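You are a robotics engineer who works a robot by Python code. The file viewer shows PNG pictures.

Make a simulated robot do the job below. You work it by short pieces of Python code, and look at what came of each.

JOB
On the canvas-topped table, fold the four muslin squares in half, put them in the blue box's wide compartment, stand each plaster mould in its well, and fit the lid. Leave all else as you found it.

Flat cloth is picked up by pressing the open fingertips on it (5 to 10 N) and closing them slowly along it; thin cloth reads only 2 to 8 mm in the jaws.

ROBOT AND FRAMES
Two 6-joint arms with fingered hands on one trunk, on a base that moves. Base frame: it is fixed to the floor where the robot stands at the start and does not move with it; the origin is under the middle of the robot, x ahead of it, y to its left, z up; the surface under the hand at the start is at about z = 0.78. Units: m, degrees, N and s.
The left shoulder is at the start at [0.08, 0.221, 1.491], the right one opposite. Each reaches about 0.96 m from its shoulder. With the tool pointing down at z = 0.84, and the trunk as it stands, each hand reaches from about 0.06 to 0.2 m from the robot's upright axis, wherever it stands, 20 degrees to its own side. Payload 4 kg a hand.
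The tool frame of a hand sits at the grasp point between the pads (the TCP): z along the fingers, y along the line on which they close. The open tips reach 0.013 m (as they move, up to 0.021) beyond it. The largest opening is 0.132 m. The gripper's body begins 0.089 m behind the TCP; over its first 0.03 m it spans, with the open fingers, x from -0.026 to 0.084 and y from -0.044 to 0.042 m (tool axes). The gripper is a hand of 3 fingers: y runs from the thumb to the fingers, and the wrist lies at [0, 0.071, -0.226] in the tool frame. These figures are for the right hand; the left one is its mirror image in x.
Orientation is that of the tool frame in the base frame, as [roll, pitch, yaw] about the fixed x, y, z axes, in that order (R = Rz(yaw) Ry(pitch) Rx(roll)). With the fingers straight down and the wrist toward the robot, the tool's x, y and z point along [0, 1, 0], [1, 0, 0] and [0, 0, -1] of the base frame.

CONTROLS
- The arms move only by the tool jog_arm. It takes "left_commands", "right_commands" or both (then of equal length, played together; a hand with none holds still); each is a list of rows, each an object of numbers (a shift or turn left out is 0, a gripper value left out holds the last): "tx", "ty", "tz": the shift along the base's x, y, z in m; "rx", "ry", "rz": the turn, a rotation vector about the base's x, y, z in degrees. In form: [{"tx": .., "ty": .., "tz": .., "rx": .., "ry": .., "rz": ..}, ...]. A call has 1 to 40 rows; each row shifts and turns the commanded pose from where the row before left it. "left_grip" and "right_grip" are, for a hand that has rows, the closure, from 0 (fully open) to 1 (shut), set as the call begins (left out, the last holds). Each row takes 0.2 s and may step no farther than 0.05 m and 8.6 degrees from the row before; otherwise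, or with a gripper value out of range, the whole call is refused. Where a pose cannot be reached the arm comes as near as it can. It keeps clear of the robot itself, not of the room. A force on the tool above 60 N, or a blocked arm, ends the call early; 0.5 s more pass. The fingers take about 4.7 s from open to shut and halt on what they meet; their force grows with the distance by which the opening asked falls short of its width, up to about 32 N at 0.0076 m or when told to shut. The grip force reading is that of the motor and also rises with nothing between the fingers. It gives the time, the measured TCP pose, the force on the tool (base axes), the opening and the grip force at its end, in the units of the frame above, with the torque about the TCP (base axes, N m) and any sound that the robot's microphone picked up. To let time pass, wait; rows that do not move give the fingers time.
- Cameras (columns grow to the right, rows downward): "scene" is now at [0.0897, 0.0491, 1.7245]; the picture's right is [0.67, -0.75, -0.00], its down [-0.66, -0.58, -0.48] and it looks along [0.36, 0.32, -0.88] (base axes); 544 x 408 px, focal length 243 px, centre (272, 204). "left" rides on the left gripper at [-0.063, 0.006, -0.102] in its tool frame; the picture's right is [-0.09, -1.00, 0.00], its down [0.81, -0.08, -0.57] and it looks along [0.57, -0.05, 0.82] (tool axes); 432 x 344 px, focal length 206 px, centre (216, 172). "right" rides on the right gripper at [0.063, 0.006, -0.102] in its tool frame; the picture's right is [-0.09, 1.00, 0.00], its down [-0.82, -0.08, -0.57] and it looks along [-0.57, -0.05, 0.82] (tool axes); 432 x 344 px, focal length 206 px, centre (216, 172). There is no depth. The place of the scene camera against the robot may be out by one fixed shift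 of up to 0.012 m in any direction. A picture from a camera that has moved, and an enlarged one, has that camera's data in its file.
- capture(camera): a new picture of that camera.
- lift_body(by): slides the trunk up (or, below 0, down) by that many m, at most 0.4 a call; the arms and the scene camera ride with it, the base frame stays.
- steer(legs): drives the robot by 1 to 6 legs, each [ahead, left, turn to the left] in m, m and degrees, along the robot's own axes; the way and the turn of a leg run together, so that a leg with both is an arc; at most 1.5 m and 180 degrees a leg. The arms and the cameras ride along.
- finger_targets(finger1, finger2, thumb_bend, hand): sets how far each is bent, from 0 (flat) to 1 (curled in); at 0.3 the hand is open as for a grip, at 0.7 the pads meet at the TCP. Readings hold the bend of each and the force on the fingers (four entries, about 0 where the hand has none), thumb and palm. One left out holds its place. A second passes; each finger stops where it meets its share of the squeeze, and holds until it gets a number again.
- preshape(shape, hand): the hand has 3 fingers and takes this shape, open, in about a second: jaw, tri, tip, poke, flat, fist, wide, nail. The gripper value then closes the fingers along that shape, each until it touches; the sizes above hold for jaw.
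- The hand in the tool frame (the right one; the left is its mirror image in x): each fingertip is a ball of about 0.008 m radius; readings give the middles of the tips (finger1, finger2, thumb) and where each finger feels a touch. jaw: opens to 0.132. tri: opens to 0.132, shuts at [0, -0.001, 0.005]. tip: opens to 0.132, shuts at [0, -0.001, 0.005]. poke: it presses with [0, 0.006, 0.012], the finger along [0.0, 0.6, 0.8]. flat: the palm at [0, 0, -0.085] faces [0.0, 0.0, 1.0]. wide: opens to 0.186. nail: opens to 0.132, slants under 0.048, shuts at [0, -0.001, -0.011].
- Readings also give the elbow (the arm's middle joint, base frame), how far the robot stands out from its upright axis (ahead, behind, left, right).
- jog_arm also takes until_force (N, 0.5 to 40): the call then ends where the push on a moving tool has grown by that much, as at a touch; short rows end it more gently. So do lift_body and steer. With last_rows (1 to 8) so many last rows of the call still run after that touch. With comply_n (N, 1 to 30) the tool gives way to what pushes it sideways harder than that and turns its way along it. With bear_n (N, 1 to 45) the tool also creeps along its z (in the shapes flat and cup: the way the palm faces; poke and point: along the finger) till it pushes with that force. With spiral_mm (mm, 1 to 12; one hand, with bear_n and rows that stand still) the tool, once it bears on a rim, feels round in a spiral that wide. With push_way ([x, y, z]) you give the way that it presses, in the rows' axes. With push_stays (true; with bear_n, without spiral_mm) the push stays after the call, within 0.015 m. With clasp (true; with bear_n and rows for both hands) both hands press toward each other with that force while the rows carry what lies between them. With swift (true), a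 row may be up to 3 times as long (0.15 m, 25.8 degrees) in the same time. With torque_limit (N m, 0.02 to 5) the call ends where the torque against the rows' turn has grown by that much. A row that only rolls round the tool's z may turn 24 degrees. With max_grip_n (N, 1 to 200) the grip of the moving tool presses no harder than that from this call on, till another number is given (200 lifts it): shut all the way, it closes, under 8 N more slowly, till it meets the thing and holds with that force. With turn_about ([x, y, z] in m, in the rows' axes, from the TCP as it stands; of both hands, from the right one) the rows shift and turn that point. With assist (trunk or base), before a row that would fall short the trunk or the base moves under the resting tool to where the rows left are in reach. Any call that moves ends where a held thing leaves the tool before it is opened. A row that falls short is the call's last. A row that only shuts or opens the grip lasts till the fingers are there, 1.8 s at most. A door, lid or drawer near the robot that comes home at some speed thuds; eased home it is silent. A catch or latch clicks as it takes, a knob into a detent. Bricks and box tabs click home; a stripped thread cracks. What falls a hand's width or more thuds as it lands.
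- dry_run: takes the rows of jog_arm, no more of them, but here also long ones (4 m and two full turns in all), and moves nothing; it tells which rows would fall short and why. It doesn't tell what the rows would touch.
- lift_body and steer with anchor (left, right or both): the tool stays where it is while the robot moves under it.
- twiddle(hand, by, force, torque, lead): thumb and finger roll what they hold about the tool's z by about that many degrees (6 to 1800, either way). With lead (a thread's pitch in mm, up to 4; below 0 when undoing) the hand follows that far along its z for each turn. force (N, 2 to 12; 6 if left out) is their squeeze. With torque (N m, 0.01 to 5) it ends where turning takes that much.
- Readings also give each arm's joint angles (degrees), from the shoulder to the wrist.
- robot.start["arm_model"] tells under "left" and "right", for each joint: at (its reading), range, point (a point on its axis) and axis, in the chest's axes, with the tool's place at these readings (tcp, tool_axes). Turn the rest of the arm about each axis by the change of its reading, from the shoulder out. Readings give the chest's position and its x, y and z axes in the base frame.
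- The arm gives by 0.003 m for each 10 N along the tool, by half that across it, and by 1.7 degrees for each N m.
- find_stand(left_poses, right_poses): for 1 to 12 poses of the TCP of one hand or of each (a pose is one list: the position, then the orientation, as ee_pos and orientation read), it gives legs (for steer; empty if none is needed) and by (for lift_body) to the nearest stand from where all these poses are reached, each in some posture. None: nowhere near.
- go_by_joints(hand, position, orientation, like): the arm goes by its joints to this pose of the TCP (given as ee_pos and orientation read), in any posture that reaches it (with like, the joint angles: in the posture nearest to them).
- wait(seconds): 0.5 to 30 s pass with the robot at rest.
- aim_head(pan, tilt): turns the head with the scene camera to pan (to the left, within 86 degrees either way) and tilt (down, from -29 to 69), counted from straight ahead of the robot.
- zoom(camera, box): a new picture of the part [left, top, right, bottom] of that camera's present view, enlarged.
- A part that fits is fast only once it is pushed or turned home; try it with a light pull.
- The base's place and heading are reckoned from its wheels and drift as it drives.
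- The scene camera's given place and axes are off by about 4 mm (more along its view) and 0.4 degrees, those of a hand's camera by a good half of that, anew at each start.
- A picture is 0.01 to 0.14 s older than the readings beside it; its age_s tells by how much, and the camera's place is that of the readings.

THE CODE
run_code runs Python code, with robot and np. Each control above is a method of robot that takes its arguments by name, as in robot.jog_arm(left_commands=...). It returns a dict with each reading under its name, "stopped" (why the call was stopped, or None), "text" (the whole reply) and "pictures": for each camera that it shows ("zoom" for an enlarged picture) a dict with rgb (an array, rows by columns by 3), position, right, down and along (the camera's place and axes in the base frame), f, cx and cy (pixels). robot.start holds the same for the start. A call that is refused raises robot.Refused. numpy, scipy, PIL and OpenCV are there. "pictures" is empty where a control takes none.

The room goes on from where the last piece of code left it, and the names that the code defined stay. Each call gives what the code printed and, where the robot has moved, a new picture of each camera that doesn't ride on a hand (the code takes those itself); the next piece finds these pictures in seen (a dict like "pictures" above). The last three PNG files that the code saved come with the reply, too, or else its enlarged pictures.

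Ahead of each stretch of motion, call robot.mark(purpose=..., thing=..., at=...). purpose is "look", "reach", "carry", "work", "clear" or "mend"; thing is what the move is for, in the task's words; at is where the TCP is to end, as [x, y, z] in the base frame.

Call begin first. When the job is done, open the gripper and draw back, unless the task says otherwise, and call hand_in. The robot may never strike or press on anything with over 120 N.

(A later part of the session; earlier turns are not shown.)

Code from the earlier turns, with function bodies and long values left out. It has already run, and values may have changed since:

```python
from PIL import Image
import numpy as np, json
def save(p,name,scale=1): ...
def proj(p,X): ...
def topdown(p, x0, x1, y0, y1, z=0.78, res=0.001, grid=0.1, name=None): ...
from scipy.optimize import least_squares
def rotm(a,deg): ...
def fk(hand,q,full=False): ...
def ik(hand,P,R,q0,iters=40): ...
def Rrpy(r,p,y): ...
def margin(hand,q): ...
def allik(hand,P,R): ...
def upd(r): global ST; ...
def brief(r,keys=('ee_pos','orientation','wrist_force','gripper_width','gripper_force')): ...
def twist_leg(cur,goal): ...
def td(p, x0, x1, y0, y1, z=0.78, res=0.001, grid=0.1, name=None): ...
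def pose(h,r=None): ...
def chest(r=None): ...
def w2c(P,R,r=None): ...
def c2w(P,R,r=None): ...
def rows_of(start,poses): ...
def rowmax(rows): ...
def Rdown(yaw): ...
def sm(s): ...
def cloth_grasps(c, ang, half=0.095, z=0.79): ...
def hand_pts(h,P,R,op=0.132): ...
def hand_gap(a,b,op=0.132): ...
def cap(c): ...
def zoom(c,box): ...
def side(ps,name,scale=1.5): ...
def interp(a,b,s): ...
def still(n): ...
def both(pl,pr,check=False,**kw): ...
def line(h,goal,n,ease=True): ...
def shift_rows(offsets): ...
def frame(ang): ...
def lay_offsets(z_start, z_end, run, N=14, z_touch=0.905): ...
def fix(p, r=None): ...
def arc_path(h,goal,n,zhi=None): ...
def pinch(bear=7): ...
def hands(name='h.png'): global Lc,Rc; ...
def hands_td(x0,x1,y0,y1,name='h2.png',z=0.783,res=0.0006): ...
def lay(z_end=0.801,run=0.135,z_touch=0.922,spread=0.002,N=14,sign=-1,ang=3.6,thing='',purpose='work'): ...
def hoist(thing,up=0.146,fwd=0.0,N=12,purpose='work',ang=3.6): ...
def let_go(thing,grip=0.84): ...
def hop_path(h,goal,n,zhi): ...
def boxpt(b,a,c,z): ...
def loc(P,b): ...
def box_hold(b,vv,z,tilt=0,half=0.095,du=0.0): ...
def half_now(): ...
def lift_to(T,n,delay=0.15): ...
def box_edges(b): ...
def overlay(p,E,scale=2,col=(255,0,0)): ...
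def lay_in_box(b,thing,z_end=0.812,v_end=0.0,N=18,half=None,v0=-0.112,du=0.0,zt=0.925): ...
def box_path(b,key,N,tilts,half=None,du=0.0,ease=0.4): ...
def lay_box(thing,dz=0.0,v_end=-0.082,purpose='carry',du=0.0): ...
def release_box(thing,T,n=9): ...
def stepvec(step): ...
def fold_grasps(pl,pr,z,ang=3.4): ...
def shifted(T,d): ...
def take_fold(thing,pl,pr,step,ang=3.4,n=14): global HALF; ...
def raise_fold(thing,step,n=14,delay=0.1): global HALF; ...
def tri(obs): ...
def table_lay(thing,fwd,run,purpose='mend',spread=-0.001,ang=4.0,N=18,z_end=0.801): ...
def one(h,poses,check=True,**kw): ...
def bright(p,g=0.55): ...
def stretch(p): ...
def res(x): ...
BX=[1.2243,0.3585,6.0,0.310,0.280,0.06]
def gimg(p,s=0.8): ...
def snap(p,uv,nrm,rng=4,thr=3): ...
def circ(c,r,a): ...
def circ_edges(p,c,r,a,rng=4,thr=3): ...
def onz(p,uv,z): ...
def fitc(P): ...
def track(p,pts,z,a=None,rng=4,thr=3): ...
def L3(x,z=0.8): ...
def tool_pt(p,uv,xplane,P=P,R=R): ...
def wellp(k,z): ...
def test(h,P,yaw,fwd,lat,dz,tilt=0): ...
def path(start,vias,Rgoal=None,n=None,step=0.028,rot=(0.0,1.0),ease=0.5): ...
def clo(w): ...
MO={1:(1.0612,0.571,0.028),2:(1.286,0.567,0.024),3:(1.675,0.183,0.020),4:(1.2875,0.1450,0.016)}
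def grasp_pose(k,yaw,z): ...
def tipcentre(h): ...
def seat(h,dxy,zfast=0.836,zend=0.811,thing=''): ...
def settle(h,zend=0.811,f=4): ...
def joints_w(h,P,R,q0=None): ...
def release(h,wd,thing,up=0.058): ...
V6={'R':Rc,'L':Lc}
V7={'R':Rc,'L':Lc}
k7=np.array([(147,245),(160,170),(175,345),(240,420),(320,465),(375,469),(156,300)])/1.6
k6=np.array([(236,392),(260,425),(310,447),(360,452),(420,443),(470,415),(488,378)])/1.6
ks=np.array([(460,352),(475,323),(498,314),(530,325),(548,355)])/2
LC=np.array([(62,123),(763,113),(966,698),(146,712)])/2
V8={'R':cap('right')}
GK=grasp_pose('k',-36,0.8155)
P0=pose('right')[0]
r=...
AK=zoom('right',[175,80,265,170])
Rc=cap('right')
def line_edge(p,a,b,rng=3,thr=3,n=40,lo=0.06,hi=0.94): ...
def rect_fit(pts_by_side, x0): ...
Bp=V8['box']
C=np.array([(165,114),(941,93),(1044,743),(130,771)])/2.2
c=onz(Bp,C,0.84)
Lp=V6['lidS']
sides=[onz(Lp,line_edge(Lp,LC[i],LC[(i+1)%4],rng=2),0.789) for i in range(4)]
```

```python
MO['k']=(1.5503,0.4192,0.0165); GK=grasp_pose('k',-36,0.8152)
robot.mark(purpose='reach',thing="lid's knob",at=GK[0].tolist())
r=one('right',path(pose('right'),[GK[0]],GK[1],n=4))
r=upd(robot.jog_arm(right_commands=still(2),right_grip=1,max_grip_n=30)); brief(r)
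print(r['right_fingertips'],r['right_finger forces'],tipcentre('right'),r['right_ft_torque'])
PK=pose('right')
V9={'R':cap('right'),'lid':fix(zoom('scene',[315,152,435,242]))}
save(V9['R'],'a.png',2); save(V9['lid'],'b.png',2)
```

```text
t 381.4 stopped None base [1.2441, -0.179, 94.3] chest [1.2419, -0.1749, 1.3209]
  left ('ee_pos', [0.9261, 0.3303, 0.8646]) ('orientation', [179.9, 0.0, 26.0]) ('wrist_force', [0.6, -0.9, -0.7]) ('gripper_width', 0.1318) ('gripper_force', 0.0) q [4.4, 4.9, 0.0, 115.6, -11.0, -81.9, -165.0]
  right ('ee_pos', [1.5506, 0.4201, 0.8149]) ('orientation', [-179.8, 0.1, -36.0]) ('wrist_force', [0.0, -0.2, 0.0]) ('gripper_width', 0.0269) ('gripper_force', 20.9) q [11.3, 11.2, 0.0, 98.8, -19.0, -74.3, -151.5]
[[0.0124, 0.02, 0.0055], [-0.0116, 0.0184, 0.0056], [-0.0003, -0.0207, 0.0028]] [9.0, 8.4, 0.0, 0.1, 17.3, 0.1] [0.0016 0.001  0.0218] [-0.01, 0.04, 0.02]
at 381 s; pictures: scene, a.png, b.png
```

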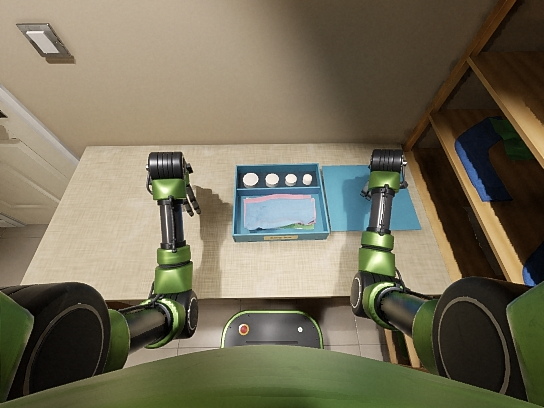

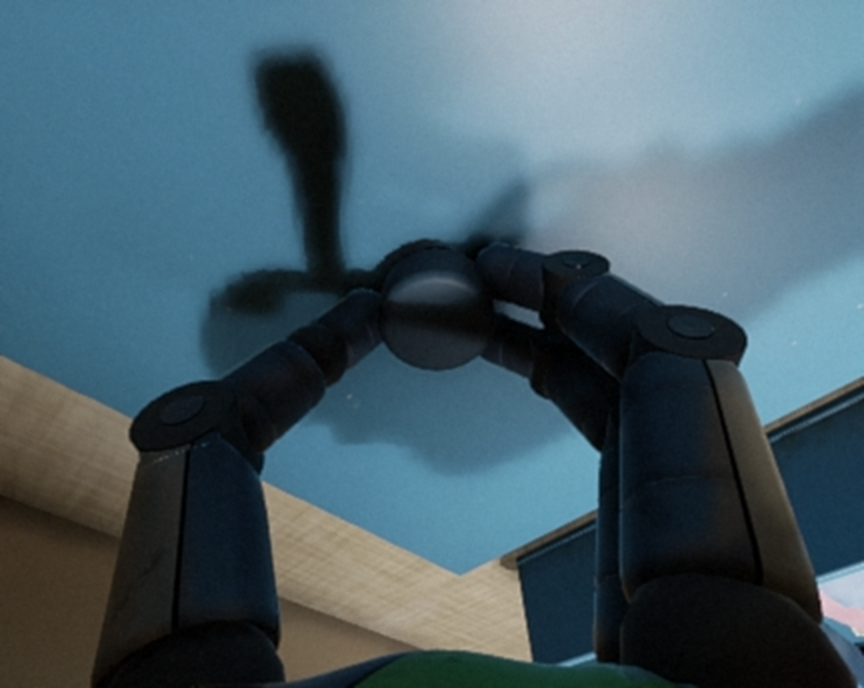

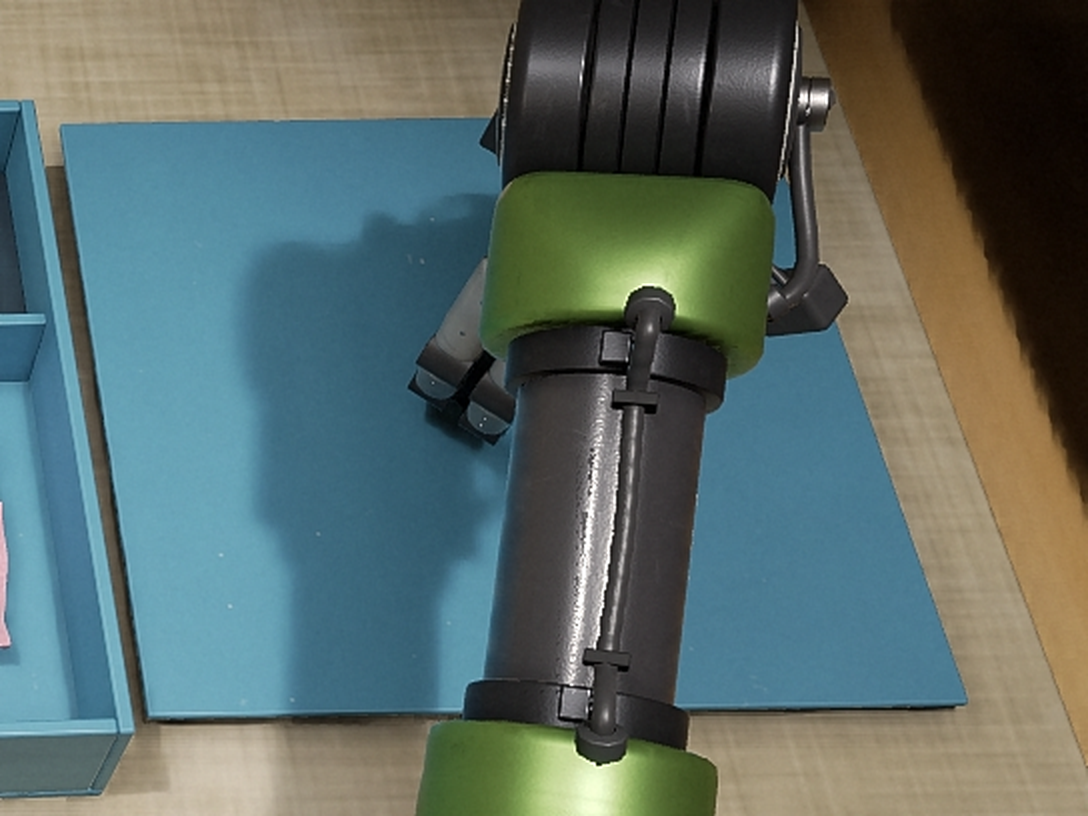

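```python
robot.mark(purpose='carry',thing='lid',at=[1.2238,0.3564,0.870])
P0,R0=pose('right')
r=one('right',path((P0,R0),[P0+[0,0,0.05],P0+[-0.004,-0.001,0.088]],R0,n=7)); brief(r)
print(r['right_fingertips'],r['right_finger forces'],r['right_ft_torque'])
V10={'R':cap('right'),'L':cap('left'),'lid':fix(zoom('scene',[315,135,455,240]))}
Image.fromarray(np.hstack([V9['R']['rgb'],V10['R']['rgb'],V10['L']['rgb']]).astype(np.uint8)).save('a.png'); save(V10['lid'],'b.png',2)
```

```text
t 383.4 stopped None base [1.2441, -0.179, 94.3] chest [1.242, -0.1745, 1.3209]
  left ('ee_pos', [0.9262, 0.3304, 0.8645]) ('orientation', [179.9, 0.0, 26.0]) ('wrist_force', [0.6, -1.1, -0.7]) ('gripper_width', 0.1318) ('gripper_force', 0.0) q [4.4, 4.9, 0.0, 115.6, -11.0, -81.9, -165.0]
  right ('ee_pos', [1.5464, 0.4196, 0.9033]) ('orientation', [-179.7, 0.1, -36.0]) ('wrist_force', [0.0, 0.2, -5.2]) ('gripper_width', 0.0274) ('gripper_force', 29.9) q [10.7, 15.6, 0.0, 108.4, -18.6, -87.6, -155.6]
[[0.0124, 0.02, 0.0055], [-0.0116, 0.0184, 0.0056], [-0.0003, -0.0207, 0.0028]] [13.5, 12.8, 0.0, 0.0, 25.8, 0.1] [0.0, -0.02, -0.01]
at 383 s; pictures: scene, a.png, b.png
```

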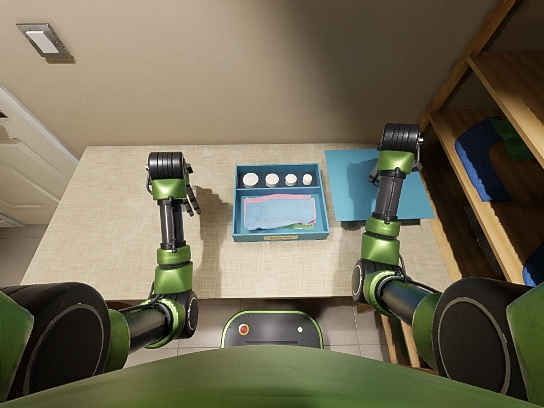

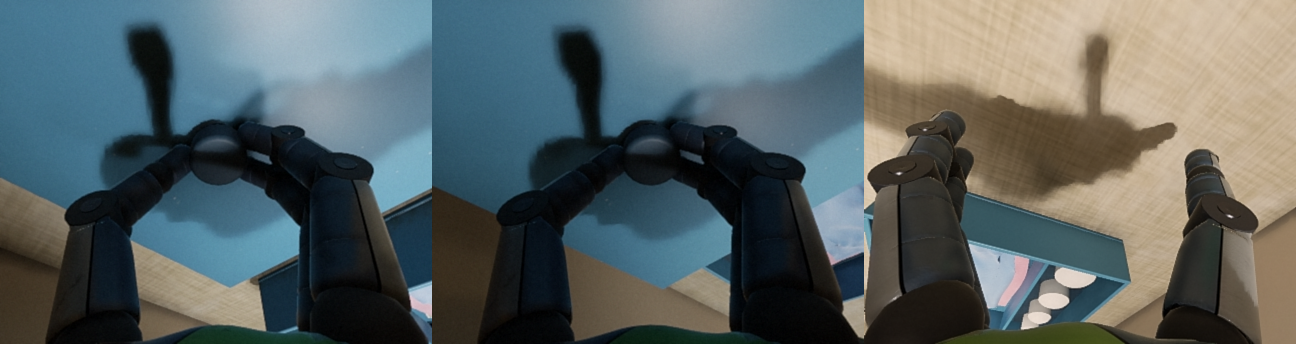

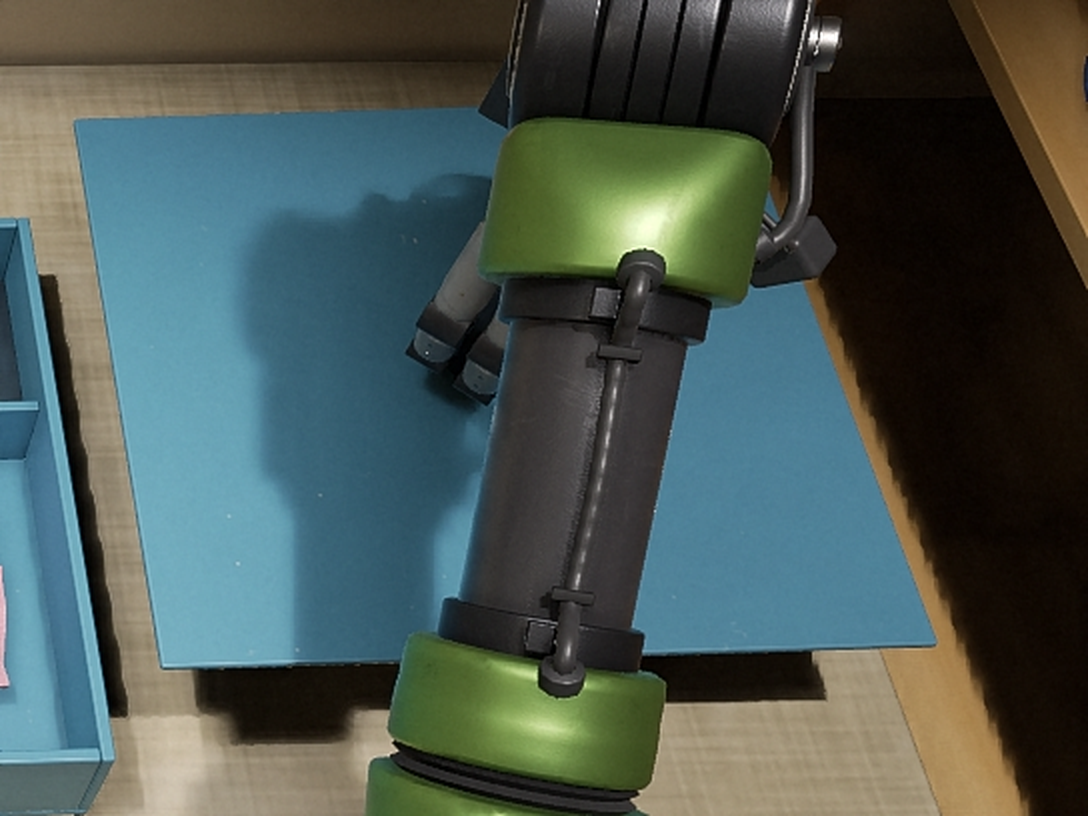

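```python
LL,LW=0.3105,0.2815
def lid_corners(x,L=LL,W_=LW,dz=0):
    Rm=Rrpy(x[3],x[4],x[5]); c=np.array(x[:3])
    return [c+Rm@np.array([sx*L/2,sy*W_/2,dz]) for sx,sy in ((-1,1),(1,1),(1,-1),(-1,-1))]
def line_res(p,A,B,q):
    # pixel distance (in native px) of points q from the projected line AB
    o=np.array(p['position']); nrm=np.cross(A-o,B-o); nrm/=np.linalg.norm(nrm)
    d=np.array(p['along'])[None]+((q[:,0]-p['cx'])/p['f'])[:,None]*np.array(p['right'])[None]+((q[:,1]-p['cy'])/p['f'])[:,None]*np.array(p['down'])[None]
    d/=np.linalg.norm(d,axis=1)[:,None]
    return (d@nrm)*np.linalg.norm((A+B)/2-o)*1000   # mm
def edge_pts(p,segs,scale,rng=3,thr=2):
    return [(i,line_edge(p,np.array(a)/scale,np.array(b)/scale,rng=rng,thr=thr,n=14)) for i,a,b in segs]
def lid_fit(obs,x0,prior=None,L=LL,W_=LW):
    def res(x):
        c=lid_corners(x,L,W_); out=[]
        for p,es in obs:
            for i,q in es: out+=list(line_res(p,c[i],c[(i+1)%4],q))
        if prior is not None: out+=list((x[:3]-prior[0])*1000*prior[1])
        return np.array(out)
    s=least_squares(res,x0,loss='soft_l1',f_scale=0.4); return s.x,round(float(np.std(s.fun)),2)
S9=edge_pts(V9['lid'],[(0,(62,125),(490,119)),(1,(840,330),(967,698)),(2,(967,701),(700,705)),(2,(455,710),(147,715)),(3,(147,712),(62,125))],2,rng=2)
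S10=edge_pts(V10['lid'],[(0,(75,121),(475,108)),(1,(803,285),(935,642)),(2,(935,645),(650,653)),(2,(400,661),(162,668)),(3,(162,666),(75,121))],2,rng=2)
R9=edge_pts(V9['R'],[(0,(2,179),(62,208)),(0,(138,243),(228,286)),(3,(233,286),(296,253)),(3,(385,211),(430,188))],1)
R10=edge_pts(V10['R'],[(0,(2,190),(62,217)),(0,(134,250),(222,287)),(3,(228,286),(298,251)),(3,(385,208),(430,186))],1,rng=4,thr=1)
print([len(q) for i,q in R10])
x9,sd=lid_fit([(V9['lid'],S9)],[1.553,0.419,0.789,0,0,5.2]); print('scene on table',x9,sd)
x10,sd=lid_fit([(V10['lid'],S10)],[1.549,0.419,0.877,0,0,5.2]); print('scene lifted',x10,sd)
c0=np.array([1.5503,0.4192,0.789])
y9,sd=lid_fit([(V9['R'],R9)],[*c0,0,0,5.2],prior=(c0,3)); print('hand on table',y9,sd)
c1=c0+pose('right')[0]-PK[0]
y10,sd=lid_fit([(V10['R'],R10)],[*c1,0,0,5.2],prior=(c1,3)); print('hand lifted',y10,sd)
```

```text
[11, 10, 11, 13]
scene on table [1.5523 0.4163 0.7915 0.2752 0.0233 5.4791] 0.12
scene lifted [ 1.5477  0.4145  0.8811  1.8855 -0.7184  5.8586] 0.21
hand on table [ 1.5503  0.4192  0.7884 -0.3618  0.0436  5.7617] 0.26
hand lifted [ 1.5461  0.4187  0.8772  1.4161 -1.2381  5.8155] 0.22
at 383 s; pictures: none, as the robot has not moved
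```

```python
P0,R0=pose('right')
Rl=Rrpy(1.68,-0.95,5.5); Rt=Rrpy(0,0,6.24); dR=Rt@Rl.T
off=c1-P0   # lid top centre from the TCP
tgt=np.array([1.2236,0.3556,0.789+0.076])-dR@off
print(tgt)
pr=path((P0,R0),[[1.47,0.405,0.906],[1.27,0.364,0.902],tgt],dR@R0,n=14)
print(min(hand_gap(pose('left'),b,0.132) for b in pr))
r=one('right',pr); brief(r); print(r['right_ft_torque'])
V11={'R':cap('right'),'L':cap('left'),'S':fix(zoom('scene',[218,148,346,244]))}
V11['Lz']=zoom('left',[85,180,295,344])
side([V11['R'],V11['Lz']],'a.png',2); save(V11['S'],'b.png',2.2)
```

```text
[1.2242 0.3573 0.8909]
0.10960325746327723
t 387.3 stopped None base [1.2441, -0.179, 94.3] chest [1.2408, -0.1746, 1.3209]
  left ('ee_pos', [0.9254, 0.3303, 0.8642]) ('orientation', [179.9, -0.1, 26.0]) ('wrist_force', [0.4, -1.0, -1.1]) ('gripper_width', 0.1318) ('gripper_force', 0.0) q [4.4, 4.9, 0.0, 115.6, -11.0, -81.9, -165.0]
  right ('ee_pos', [1.2243, 0.3572, 0.8907]) ('orientation', [178.1, -0.5, -35.1]) ('wrist_force', [0.3, 0.5, -4.4]) ('gripper_width', 0.0274) ('gripper_force', 30.1) q [-30.5, 18.7, 0.0, 102.0, -36.7, -102.9, -124.4]
[-0.07, 0.06, 0.02]
at 387 s; pictures: scene, a.png, b.png
```

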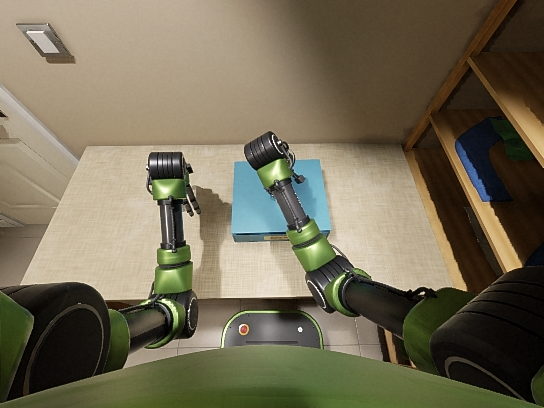

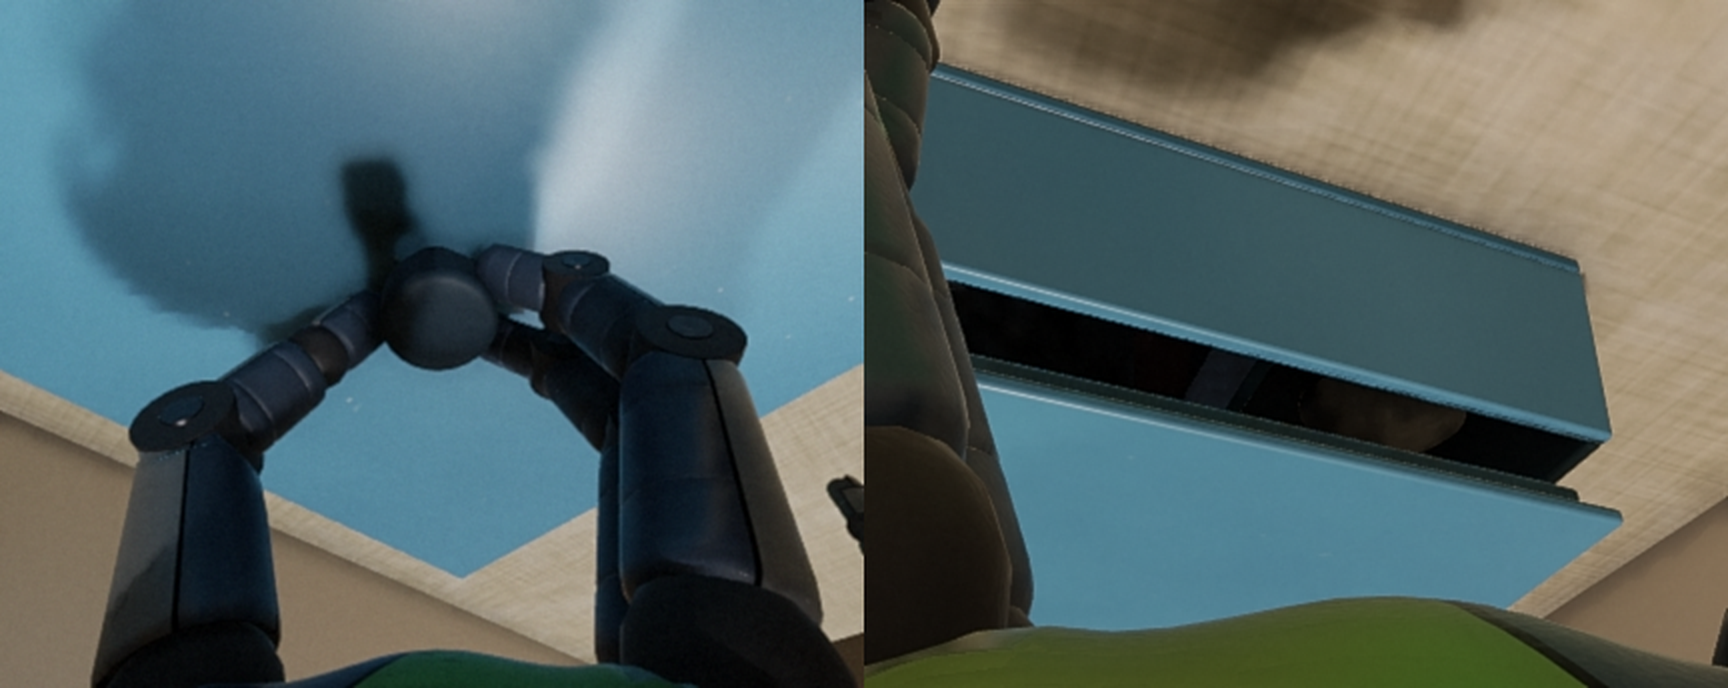

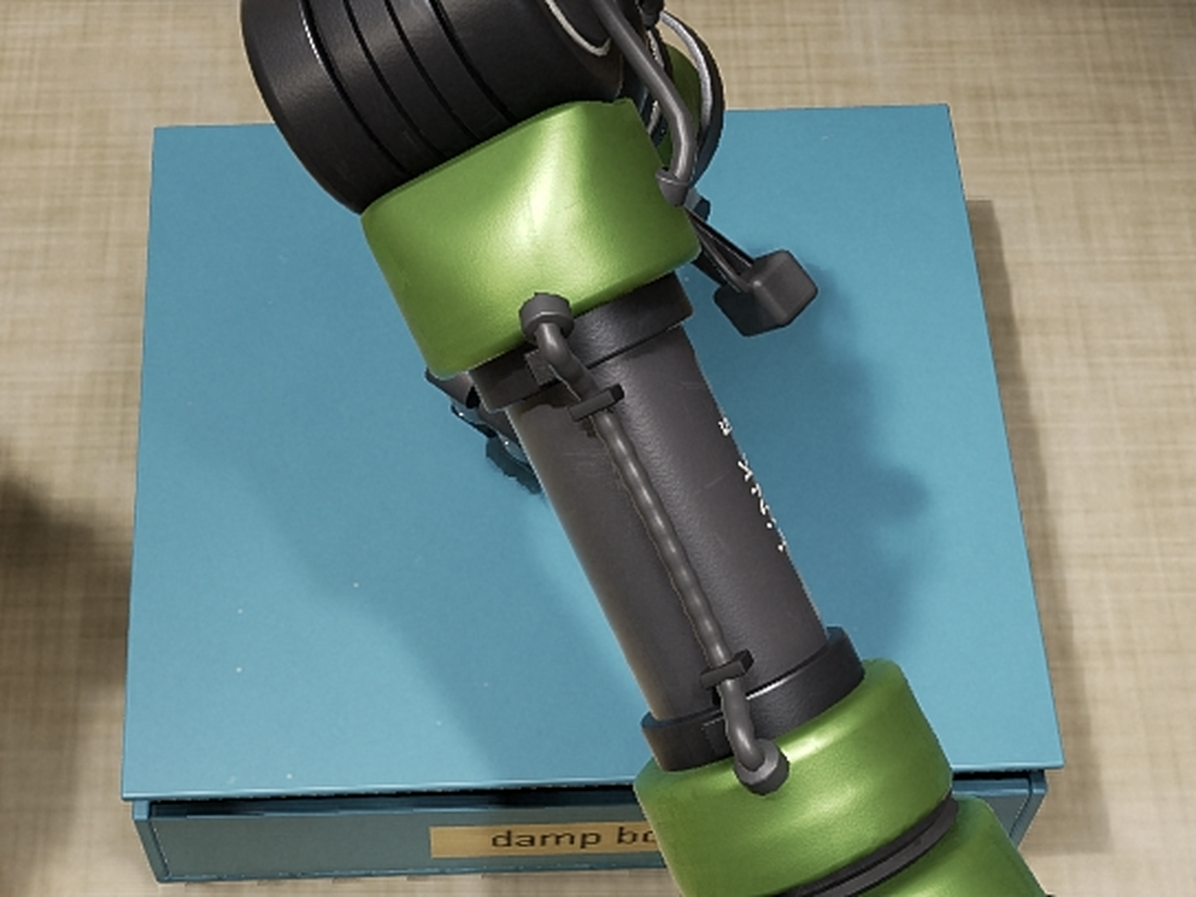

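```python
S11=edge_pts(V11['S'],[(0,(154,128),(270,125)),(0,(725,110),(947,104)),(1,(947,104),(1063,764)),(2,(1063,767),(955,771)),(2,(632,782),(122,799)),(3,(122,796),(154,128))],2.2,rng=2)
SB=[(i,line_edge(V8['box'],C[i],C[(i+1)%4],rng=2,n=20)) for i in range(4)]
xb,sd=lid_fit([(V8['box'],SB)],[1.225,0.357,0.84,0,0,6.2]); print('box scene',xb,sd)
x11,sd=lid_fit([(V11['S'],S11)],[1.225,0.357,0.865,0,0,6.2]); print('lid scene',x11,sd)
print('box, z fixed',rect_fit([onz(V8['box'],q,0.84) for i,q in SB],BX[:5]))
def merge(es): return [np.vstack([q for i,q in es if i==k]) for k in range(4)]
print('lid, z fixed',rect_fit([onz(V11['S'],q,0.865) for q in merge(S11)],BX[:5]))
R11=edge_pts(V11['R'],[(0,(2,186),(62,213)),(0,(134,246),(228,288)),(3,(233,288),(298,253)),(3,(385,207),(430,184))],1,rng=4,thr=1)
c2=pose('right')[0]+dR@off
y11,sd=lid_fit([(V11['R'],R11)],[*c2,0,0,6.2],prior=(c2,3)); print('lid hand',y11,sd)
p=V11['Lz']
def lp(q): return (np.array(q,float)-[864,0])/2
print('box bottom-left far corner',onz(p,lp([(1583,272)]),0.785))
print('rim far-left corner',loc(onz(p,lp([(1610,437)]),0.84)[0],BX),'rim left',loc(onz(p,lp([(945,267)]),0.84)[0],BX))
for z in (0.861,0.863,0.865): print(z,'lid far-left',loc(onz(p,lp([(1621,519)]),z)[0],BX),'left edge',loc(onz(p,lp([(990,384)]),z)[0],BX))
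for z in (0.852,0.854,0.856): print(z,'lip bottom far-left',loc(onz(p,lp([(1577,492)]),z)[0],BX),'left edge',loc(onz(p,lp([(975,355)]),z)[0],BX))
V11['Lz2']=zoom('left',[235,265,285,315]); save(V11['Lz2'],'a.png',2)
```

```text
box scene [ 1.2252  0.356   0.8409  0.39   -0.0327  6.2338] 0.1
lid scene [1.2246 0.3532 0.8657 0.196  0.0983 6.6395] 0.16
box, z fixed (array([1.2252, 0.3567, 6.2361, 0.3109, 0.2831]), np.float64(0.12559126016500616))
lid, z fixed (array([1.2245, 0.3538, 6.5855, 0.3107, 0.2824]), np.float64(0.17863921846986042))
lid hand [ 1.2237  0.3554  0.8642 -0.6866  0.1489  6.9046] 0.26
box bottom-left far corner [[1.0513 0.4802 0.785 ]]
rim far-left corner [-0.1571  0.1387  0.84  ] rim left [-0.1557 -0.0489  0.84  ]
0.861 lid far-left [-0.1547  0.1389  0.861 ] left edge [-0.1495 -0.0291  0.861 ]
0.863 lid far-left [-0.1586  0.1358  0.863 ] left edge [-0.1535 -0.029   0.863 ]
0.865 lid far-left [-0.1625  0.1327  0.865 ] left edge [-0.1575 -0.0289  0.865 ]
0.852 lip bottom far-left [-0.1461  0.1319  0.852 ] left edge [-0.1431 -0.035   0.852 ]
0.854 lip bottom far-left [-0.1499  0.1292  0.854 ] left edge [-0.1469 -0.0348  0.854 ]
0.856 lip bottom far-left [-0.1536  0.1265  0.856 ] left edge [-0.1506 -0.0346  0.856 ]
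at 387 s; pictures: a.png
```

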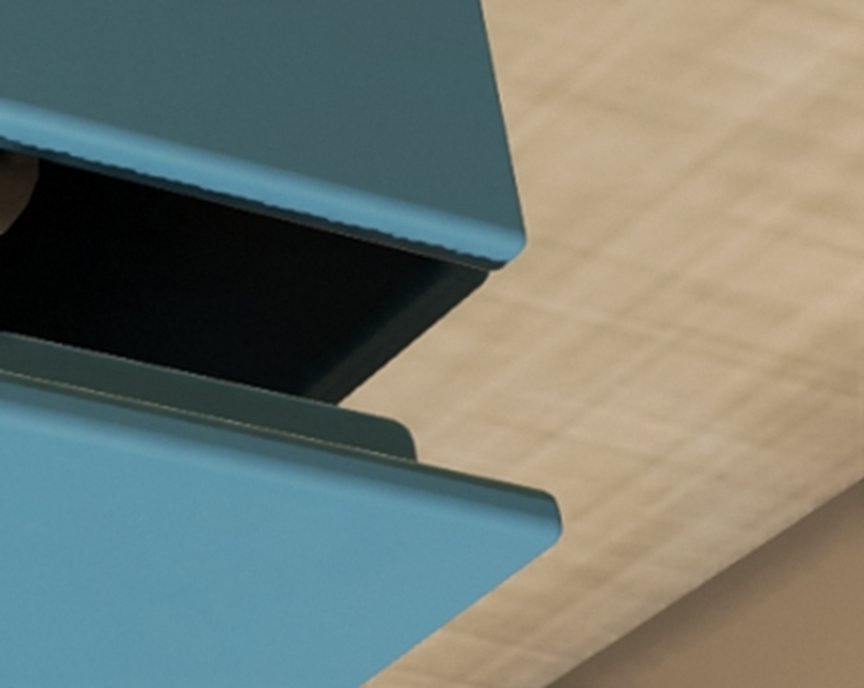

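```python
P0,R0=pose('right')
dR2=Rrpy(0.2,-0.1,-0.38)
G=(P0+[0.0007,0.0028,-0.009],dR2@R0)
robot.mark(purpose='carry',thing='lid',at=(G[0]+[0,0,-0.0125]).tolist())
ps=[interp((P0,R0),G,0.6),G]
ps[0][0][2]=P0[2]-0.004
ps+=[(G[0]+[0,0,-0.003*k],G[1]) for k in range(1,7)]
r=one('right',ps,check=False,until_force=9); brief(r); print(r['right_ft_torque'],r['right_finger forces']); print(r['text'][-300:])
V12={'R':cap('right'),'L':cap('left'),'S':fix(zoom('scene',[218,148,346,244]))}
V12['Lz']=zoom('left',[85,180,295,344]); V12['Lz2']=zoom('left',[235,255,285,305])
side([V12['Lz'],V12['Lz2']],'a.png',2); save(V12['S'],'b.png',2.2)
```

```text
t 389.6 stopped stopped in row 8 (right hand): the force on the tool changed by as much as was asked; the commanded pose now lies on the row's line, as far along as the tool got base [1.2441, -0.179, 94.3] chest [1.2405, -0.1747, 1.3207]
  left ('ee_pos', [0.9251, 0.3305, 0.8642]) ('orientation', [179.9, -0.1, 26.0]) ('wrist_force', [0.6, -1.0, -0.9]) ('gripper_width', 0.1318) ('gripper_force', 0.0) q [4.4, 5.0, 0.0, 115.5, -11.0, -81.9, -165.0]
  right ('ee_pos', [1.2249, 0.3596, 0.871]) ('orientation', [178.5, -0.3, -35.6]) ('wrist_force', [-1.2, -1.5, -5.5]) ('gripper_width', 0.0272) ('gripper_force', 29.7) q [-30.4, 17.6, 0.0, 100.0, -36.7, -100.3, -122.1]
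[0.13, 0.0, 0.02] [13.5, 14.3, 0.0, 0.0, 25.5, 0.0]
5, -0.1747, 1.3207]
chest axes: [[-0.0768, 0.997, -0.0026], [-0.997, -0.0768, -0.0008], [-0.001, 0.0025, 1.0]]
head pan, tilt: [0.0, 60.0]
stopped in row 8 (right hand): the force on the tool changed by as much as was asked; the commanded pose now lies on the row's line, as far along as the tool got
at 390 s; pictures: scene, a.png, b.png
```

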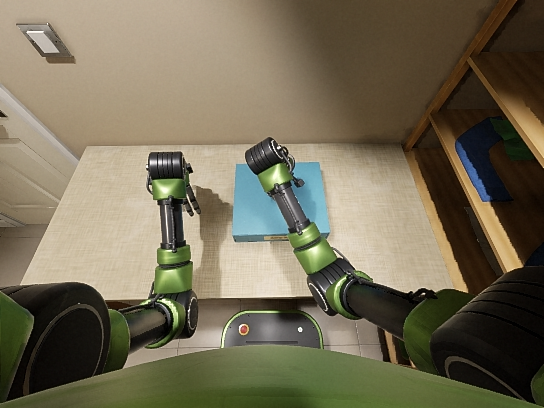

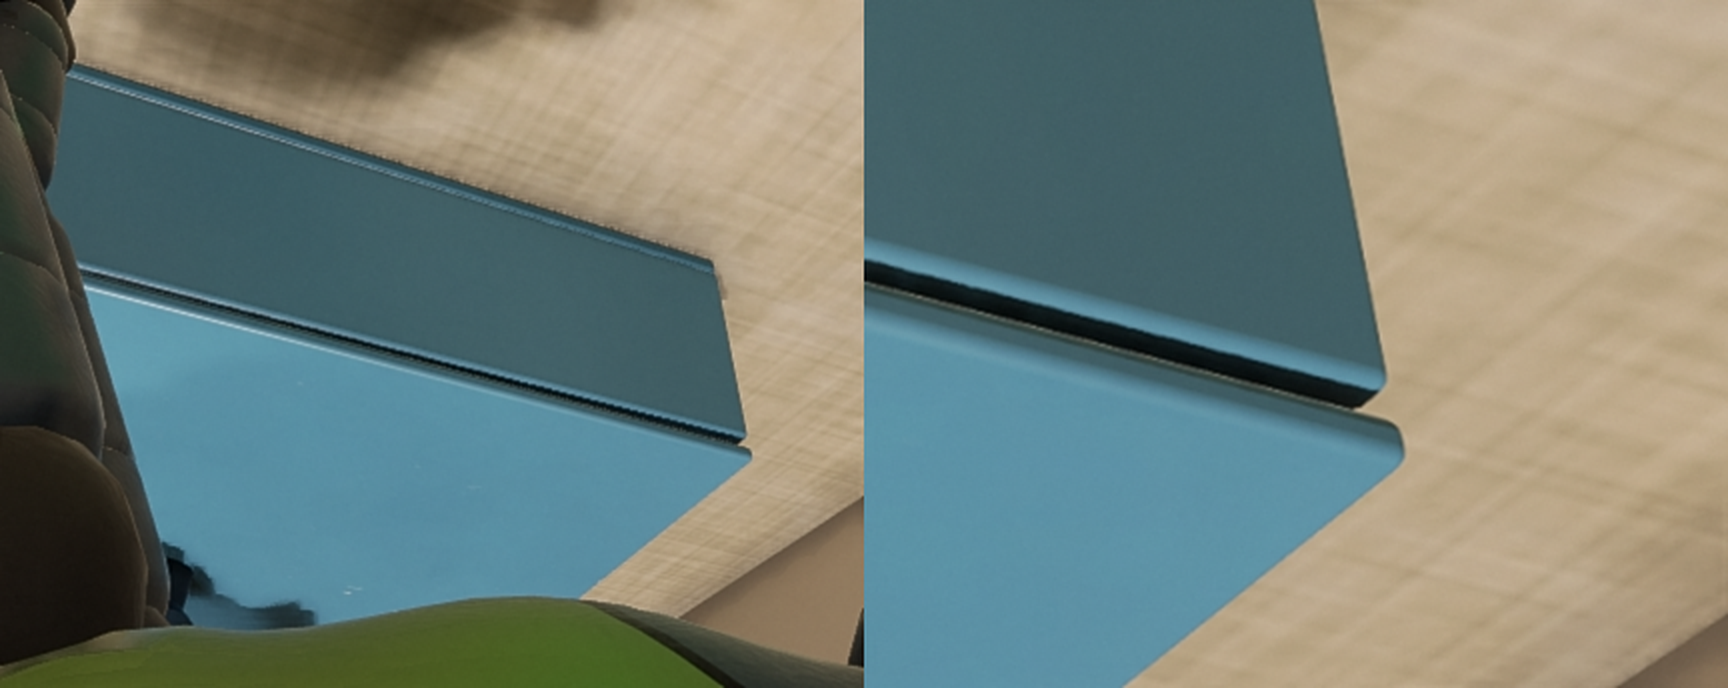

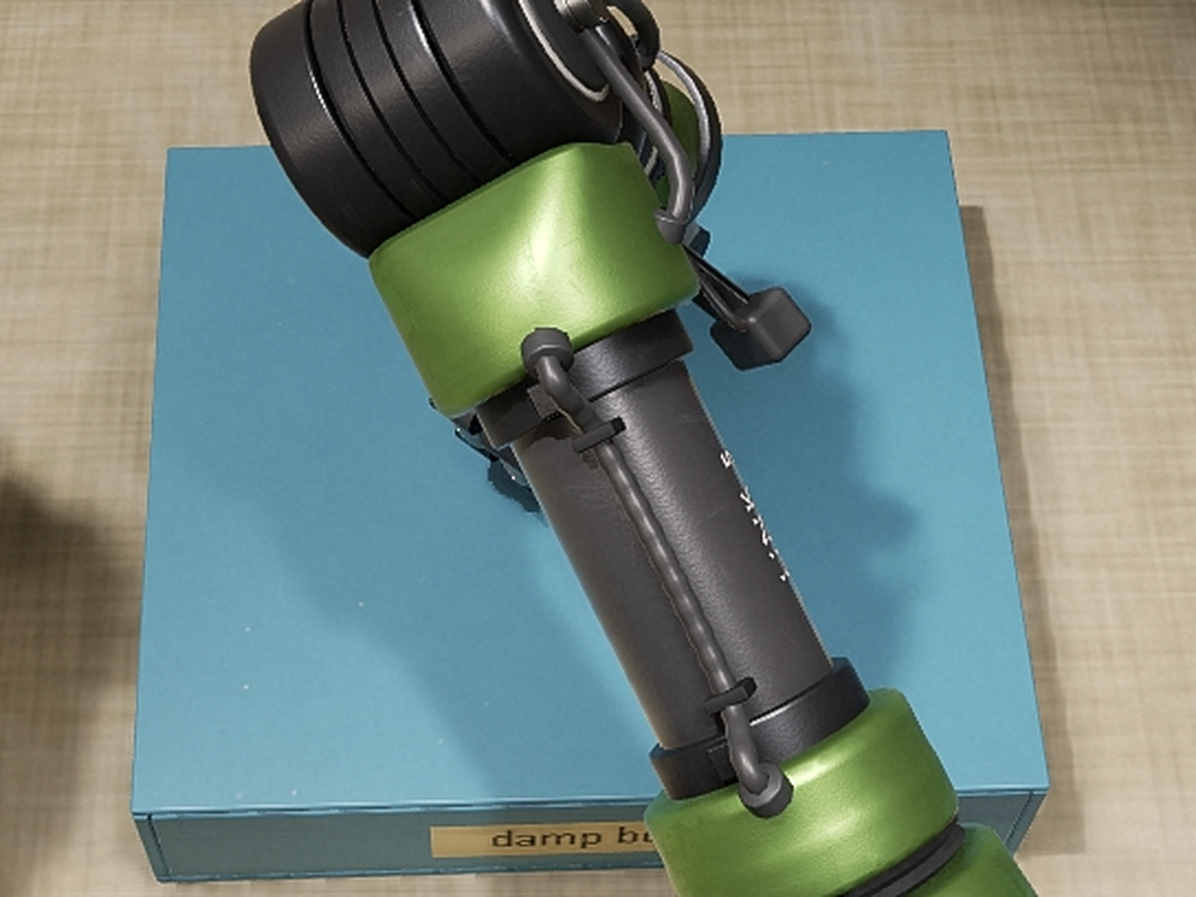

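```python
robot.mark(purpose='work',thing='lid',at=[1.2249,0.3596,0.868])
r=upd(robot.jog_arm(right_commands=still(6),bear_n=22)); brief(r); print(r['right_ft_torque'],r['right_finger forces'],r['right_fingertips']); print(r['text'][-400:])
print([k for k in r if 'sound' in k or 'heard' in k])
V13={'R':cap('right'),'S':fix(zoom('scene',[222,215,342,250]))}
V13['Lz']=zoom('left',[85,180,295,344]); V13['Lz2']=zoom('left',[235,255,285,305])
side([V13['Lz'],V13['Lz2']],'a.png',2); save(V13['S'],'b.png',2.2)
```

```text
t 390.9 stopped None base [1.2442, -0.179, 94.3] chest [1.2411, -0.1774, 1.321]
  left ('ee_pos', [0.9256, 0.3296, 0.8645]) ('orientation', [180.0, -0.1, 26.0]) ('wrist_force', [0.3, -0.5, -0.9]) ('gripper_width', 0.1318) ('gripper_force', 0.0) q [4.4, 5.0, 0.0, 115.2, -11.1, -81.7, -165.0]
  right ('ee_pos', [1.225, 0.3601, 0.8684]) ('orientation', [178.6, 0.1, -35.6]) ('wrist_force', [0.5, -2.8, 17.7]) ('gripper_width', 0.0282) ('gripper_force', 29.9) q [-30.2, 17.6, 0.0, 99.4, -36.5, -99.5, -121.6]
[-0.03, -0.03, 0.01] [18.1, 16.3, 0.0, 0.1, 31.4, 0.0] [[0.0116, 0.0209, 0.0047], [-0.0115, 0.0192, 0.0038], [0.0, -0.02, 0.0014]]
9.5, -121.6]
right_elbow: [1.371, 0.041, 0.975]
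right joints allow a turn about the tool's z of: [30.0, -50.0]
trunk travel left (down, up): [-0.574, 0.266]
robot x, y, heading: [1.2442, -0.179, 94.3]
stands out: [0.61, 0.29, 0.36, 0.32]
chest position: [1.2411, -0.1774, 1.321]
chest axes: [[-0.0766, 0.9971, -0.0005], [-0.9971, -0.0766, -0.0005], [-0.0006, 0.0004, 1.0]]
head pan, tilt: [0.0, 60.0]
[]
at 391 s; pictures: scene, a.png, b.png
```

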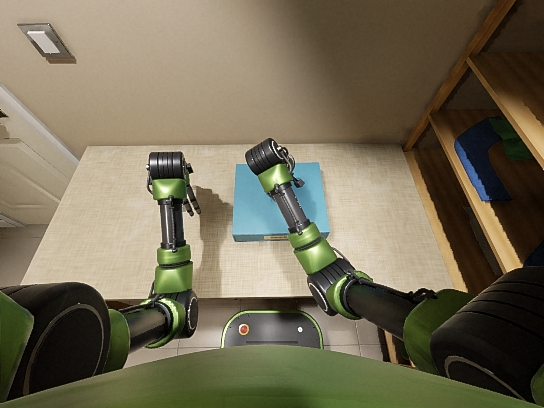

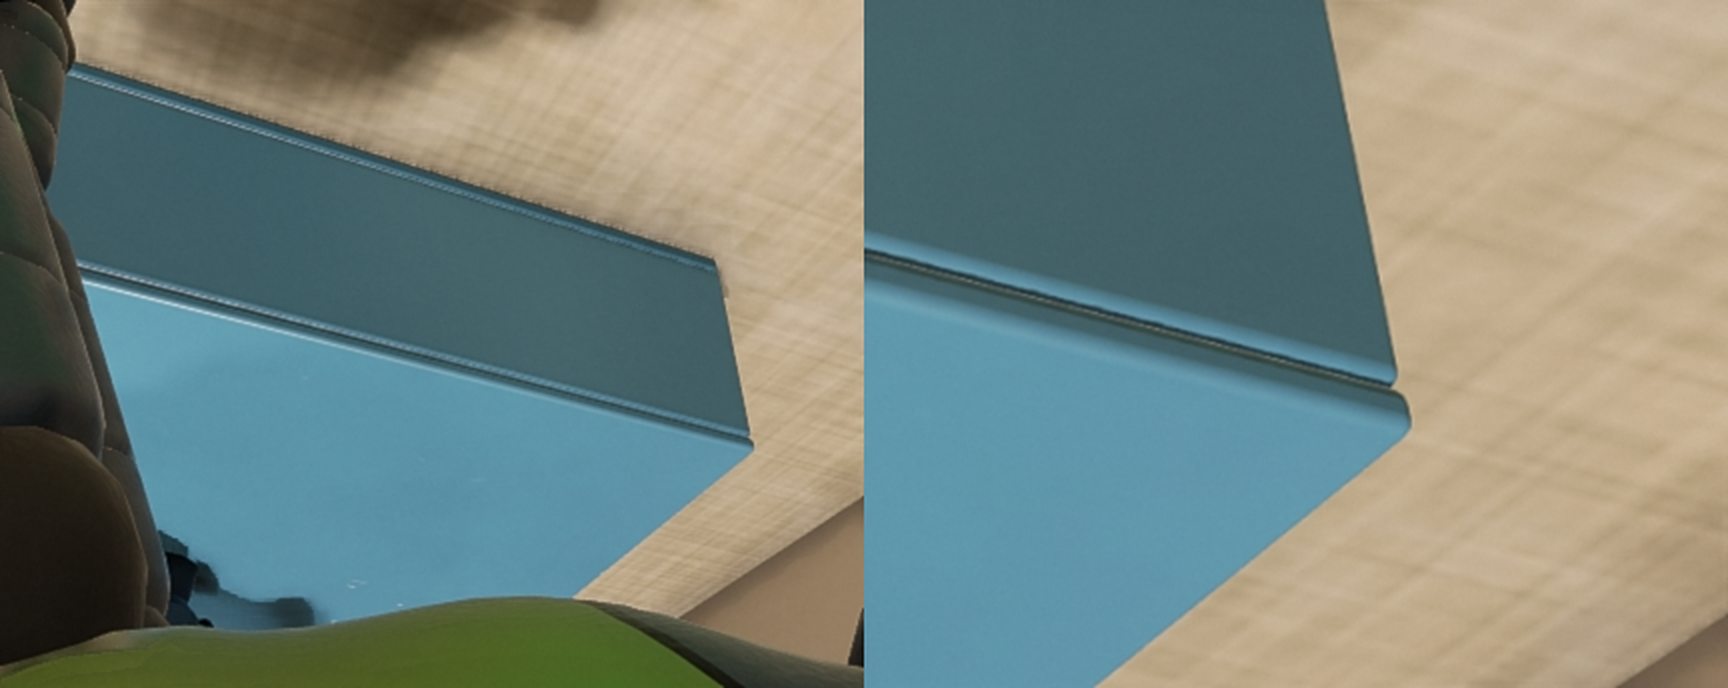

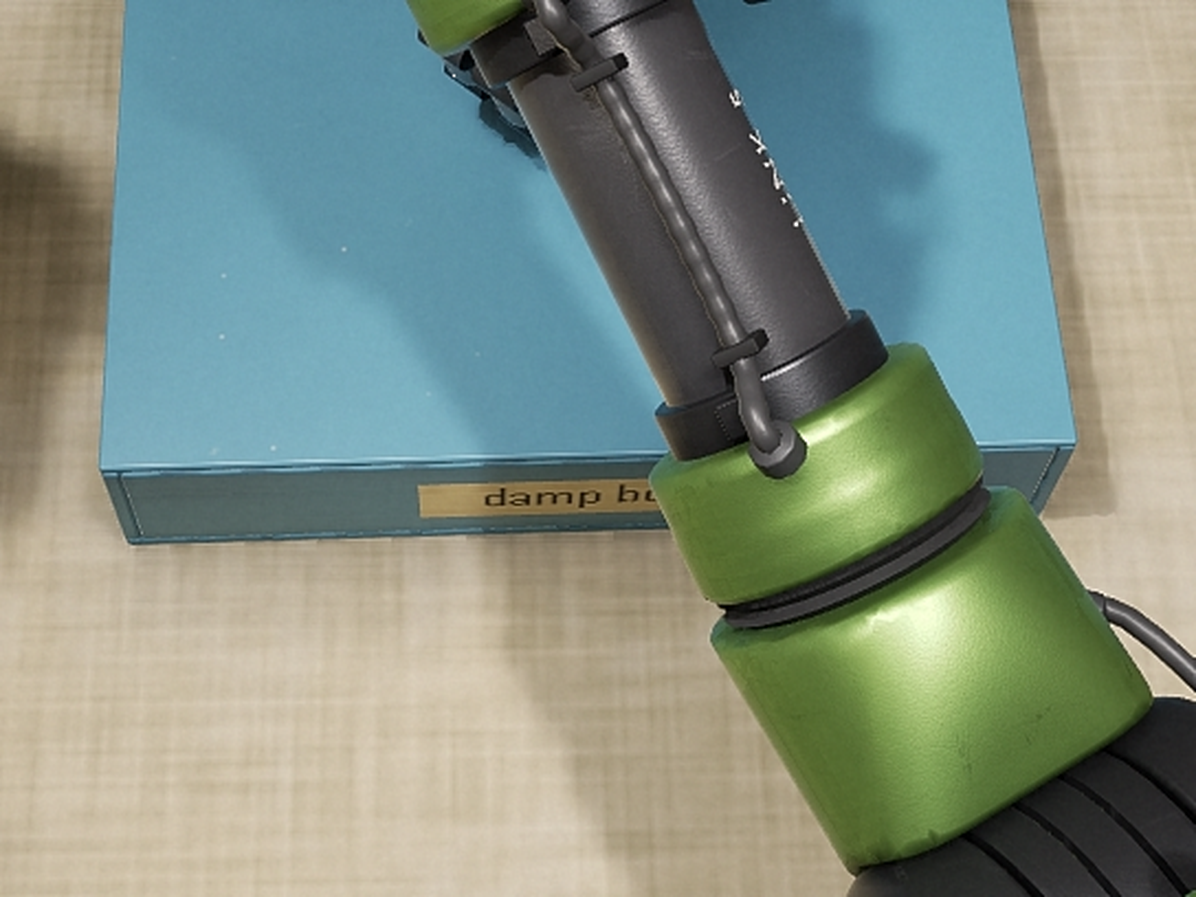

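```python
print([l for l in r['text'].split('\n') if any(s in l.lower() for s in ('sound','click','hear','microphone'))])
r=upd(robot.jog_arm(right_commands=still(5),bear_n=45)); brief(r); print(r['right_finger forces'],r['right_fingertips'])
print(r['text'])
V14={'Lz2':zoom('left',[235,255,285,305])}; side([V13['Lz2'],V14['Lz2']],'a.png',1.5)
```

```text
[]
t 392.2 stopped None base [1.2441, -0.179, 94.3] chest [1.2415, -0.18, 1.3212]
  left ('ee_pos', [0.9258, 0.328, 0.8654]) ('orientation', [-179.9, -0.1, 26.0]) ('wrist_force', [0.4, -0.1, -0.7]) ('gripper_width', 0.1318) ('gripper_force', 0.0) q [4.4, 5.0, 0.0, 115.2, -11.1, -81.7, -165.0]
  right ('ee_pos', [1.2246, 0.3605, 0.8664]) ('orientation', [178.9, 0.3, -35.6]) ('wrist_force', [4.4, -3.5, 39.8]) ('gripper_width', 0.031) ('gripper_force', 29.1) q [-30.2, 17.5, 0.0, 98.8, -36.6, -98.8, -121.1]
[22.6, 18.8, 0.1, 0.0, 36.7, 0.1] [[0.0118, 0.0206, 0.0041], [-0.0115, 0.0192, 0.0038], [-0.0005, -0.0197, 0.0007]]
t: 392.2
left_ee_pos: [0.9258, 0.328, 0.8654]
left_orientation: [-179.9, -0.1, 26.0]
left_wrist_force: [0.4, -0.1, -0.7]
left_mean force: [0.19, -0.28, -0.98]
left_ft_torque: [0.02, 0.04, 0.01]
left_gripper_width: 0.1318
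left_gripper_force: 0.0
left_shape: jaw
left_bend: [0.3, 0.3, 0.23]
left_finger forces: [0.1, 0.0, 0.0, 0.0, 0.0, 0.1]
left_fingertips: [[-0.013, 0.0742, 0.0045], [0.0117, 0.0734, 0.0055], [0.0, -0.0748, 0.0039]]
left_joint angles: [4.4, 5.0, 0.0, 115.2, -11.1, -81.7, -165.0]
left_elbow: [1.005, -0.045, 0.951]
right_ee_pos: [1.2246, 0.3605, 0.8664]
right_orientation: [178.9, 0.3, -35.6]
right_wrist_force: [4.4, -3.5, 39.8]
right_mean force: [2.52, -3.08, 32.39]
right_ft_torque: [-0.18, 0.06, 0.01]
right_gripper_width: 0.031
right_gripper_force: 29.1
right_shape: jaw
right_bend: [0.63, 0.64, 0.61]
right_finger forces: [22.6, 18.8, 0.1, 0.0, 36.7, 0.1]
right_fingertips: [[0.0118, 0.0206, 0.0041], [-0.0115, 0.0192, 0.0038], [-0.0005, -0.0197, 0.0007]]
right_touch: [[0.009, 0.0178, 0.0038], [-0.0076, 0.0151, 0.0046], [0.0, -0.0142, 0.002]]
right_joint angles: [-30.2, 17.5, 0.0, 98.8, -36.6, -98.8, -121.1]
right_elbow: [1.371, 0.041, 0.975]
right joints allow a turn about the tool's z of: [30.0, -50.0]
trunk travel left (down, up): [-0.574, 0.266]
robot x, y, heading: [1.2441, -0.179, 94.3]
stands out: [0.61, 0.29, 0.36, 0.32]
chest position: [1.2415, -0.18, 1.3212]
chest axes: [[-0.0767, 0.9971, 0.0017], [-0.9971, -0.0767, -0.0004], [-0.0003, -0.0017, 1.0]]
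head pan, tilt: [0.0, 60.0]
at 392 s; pictures: scene, a.png
```

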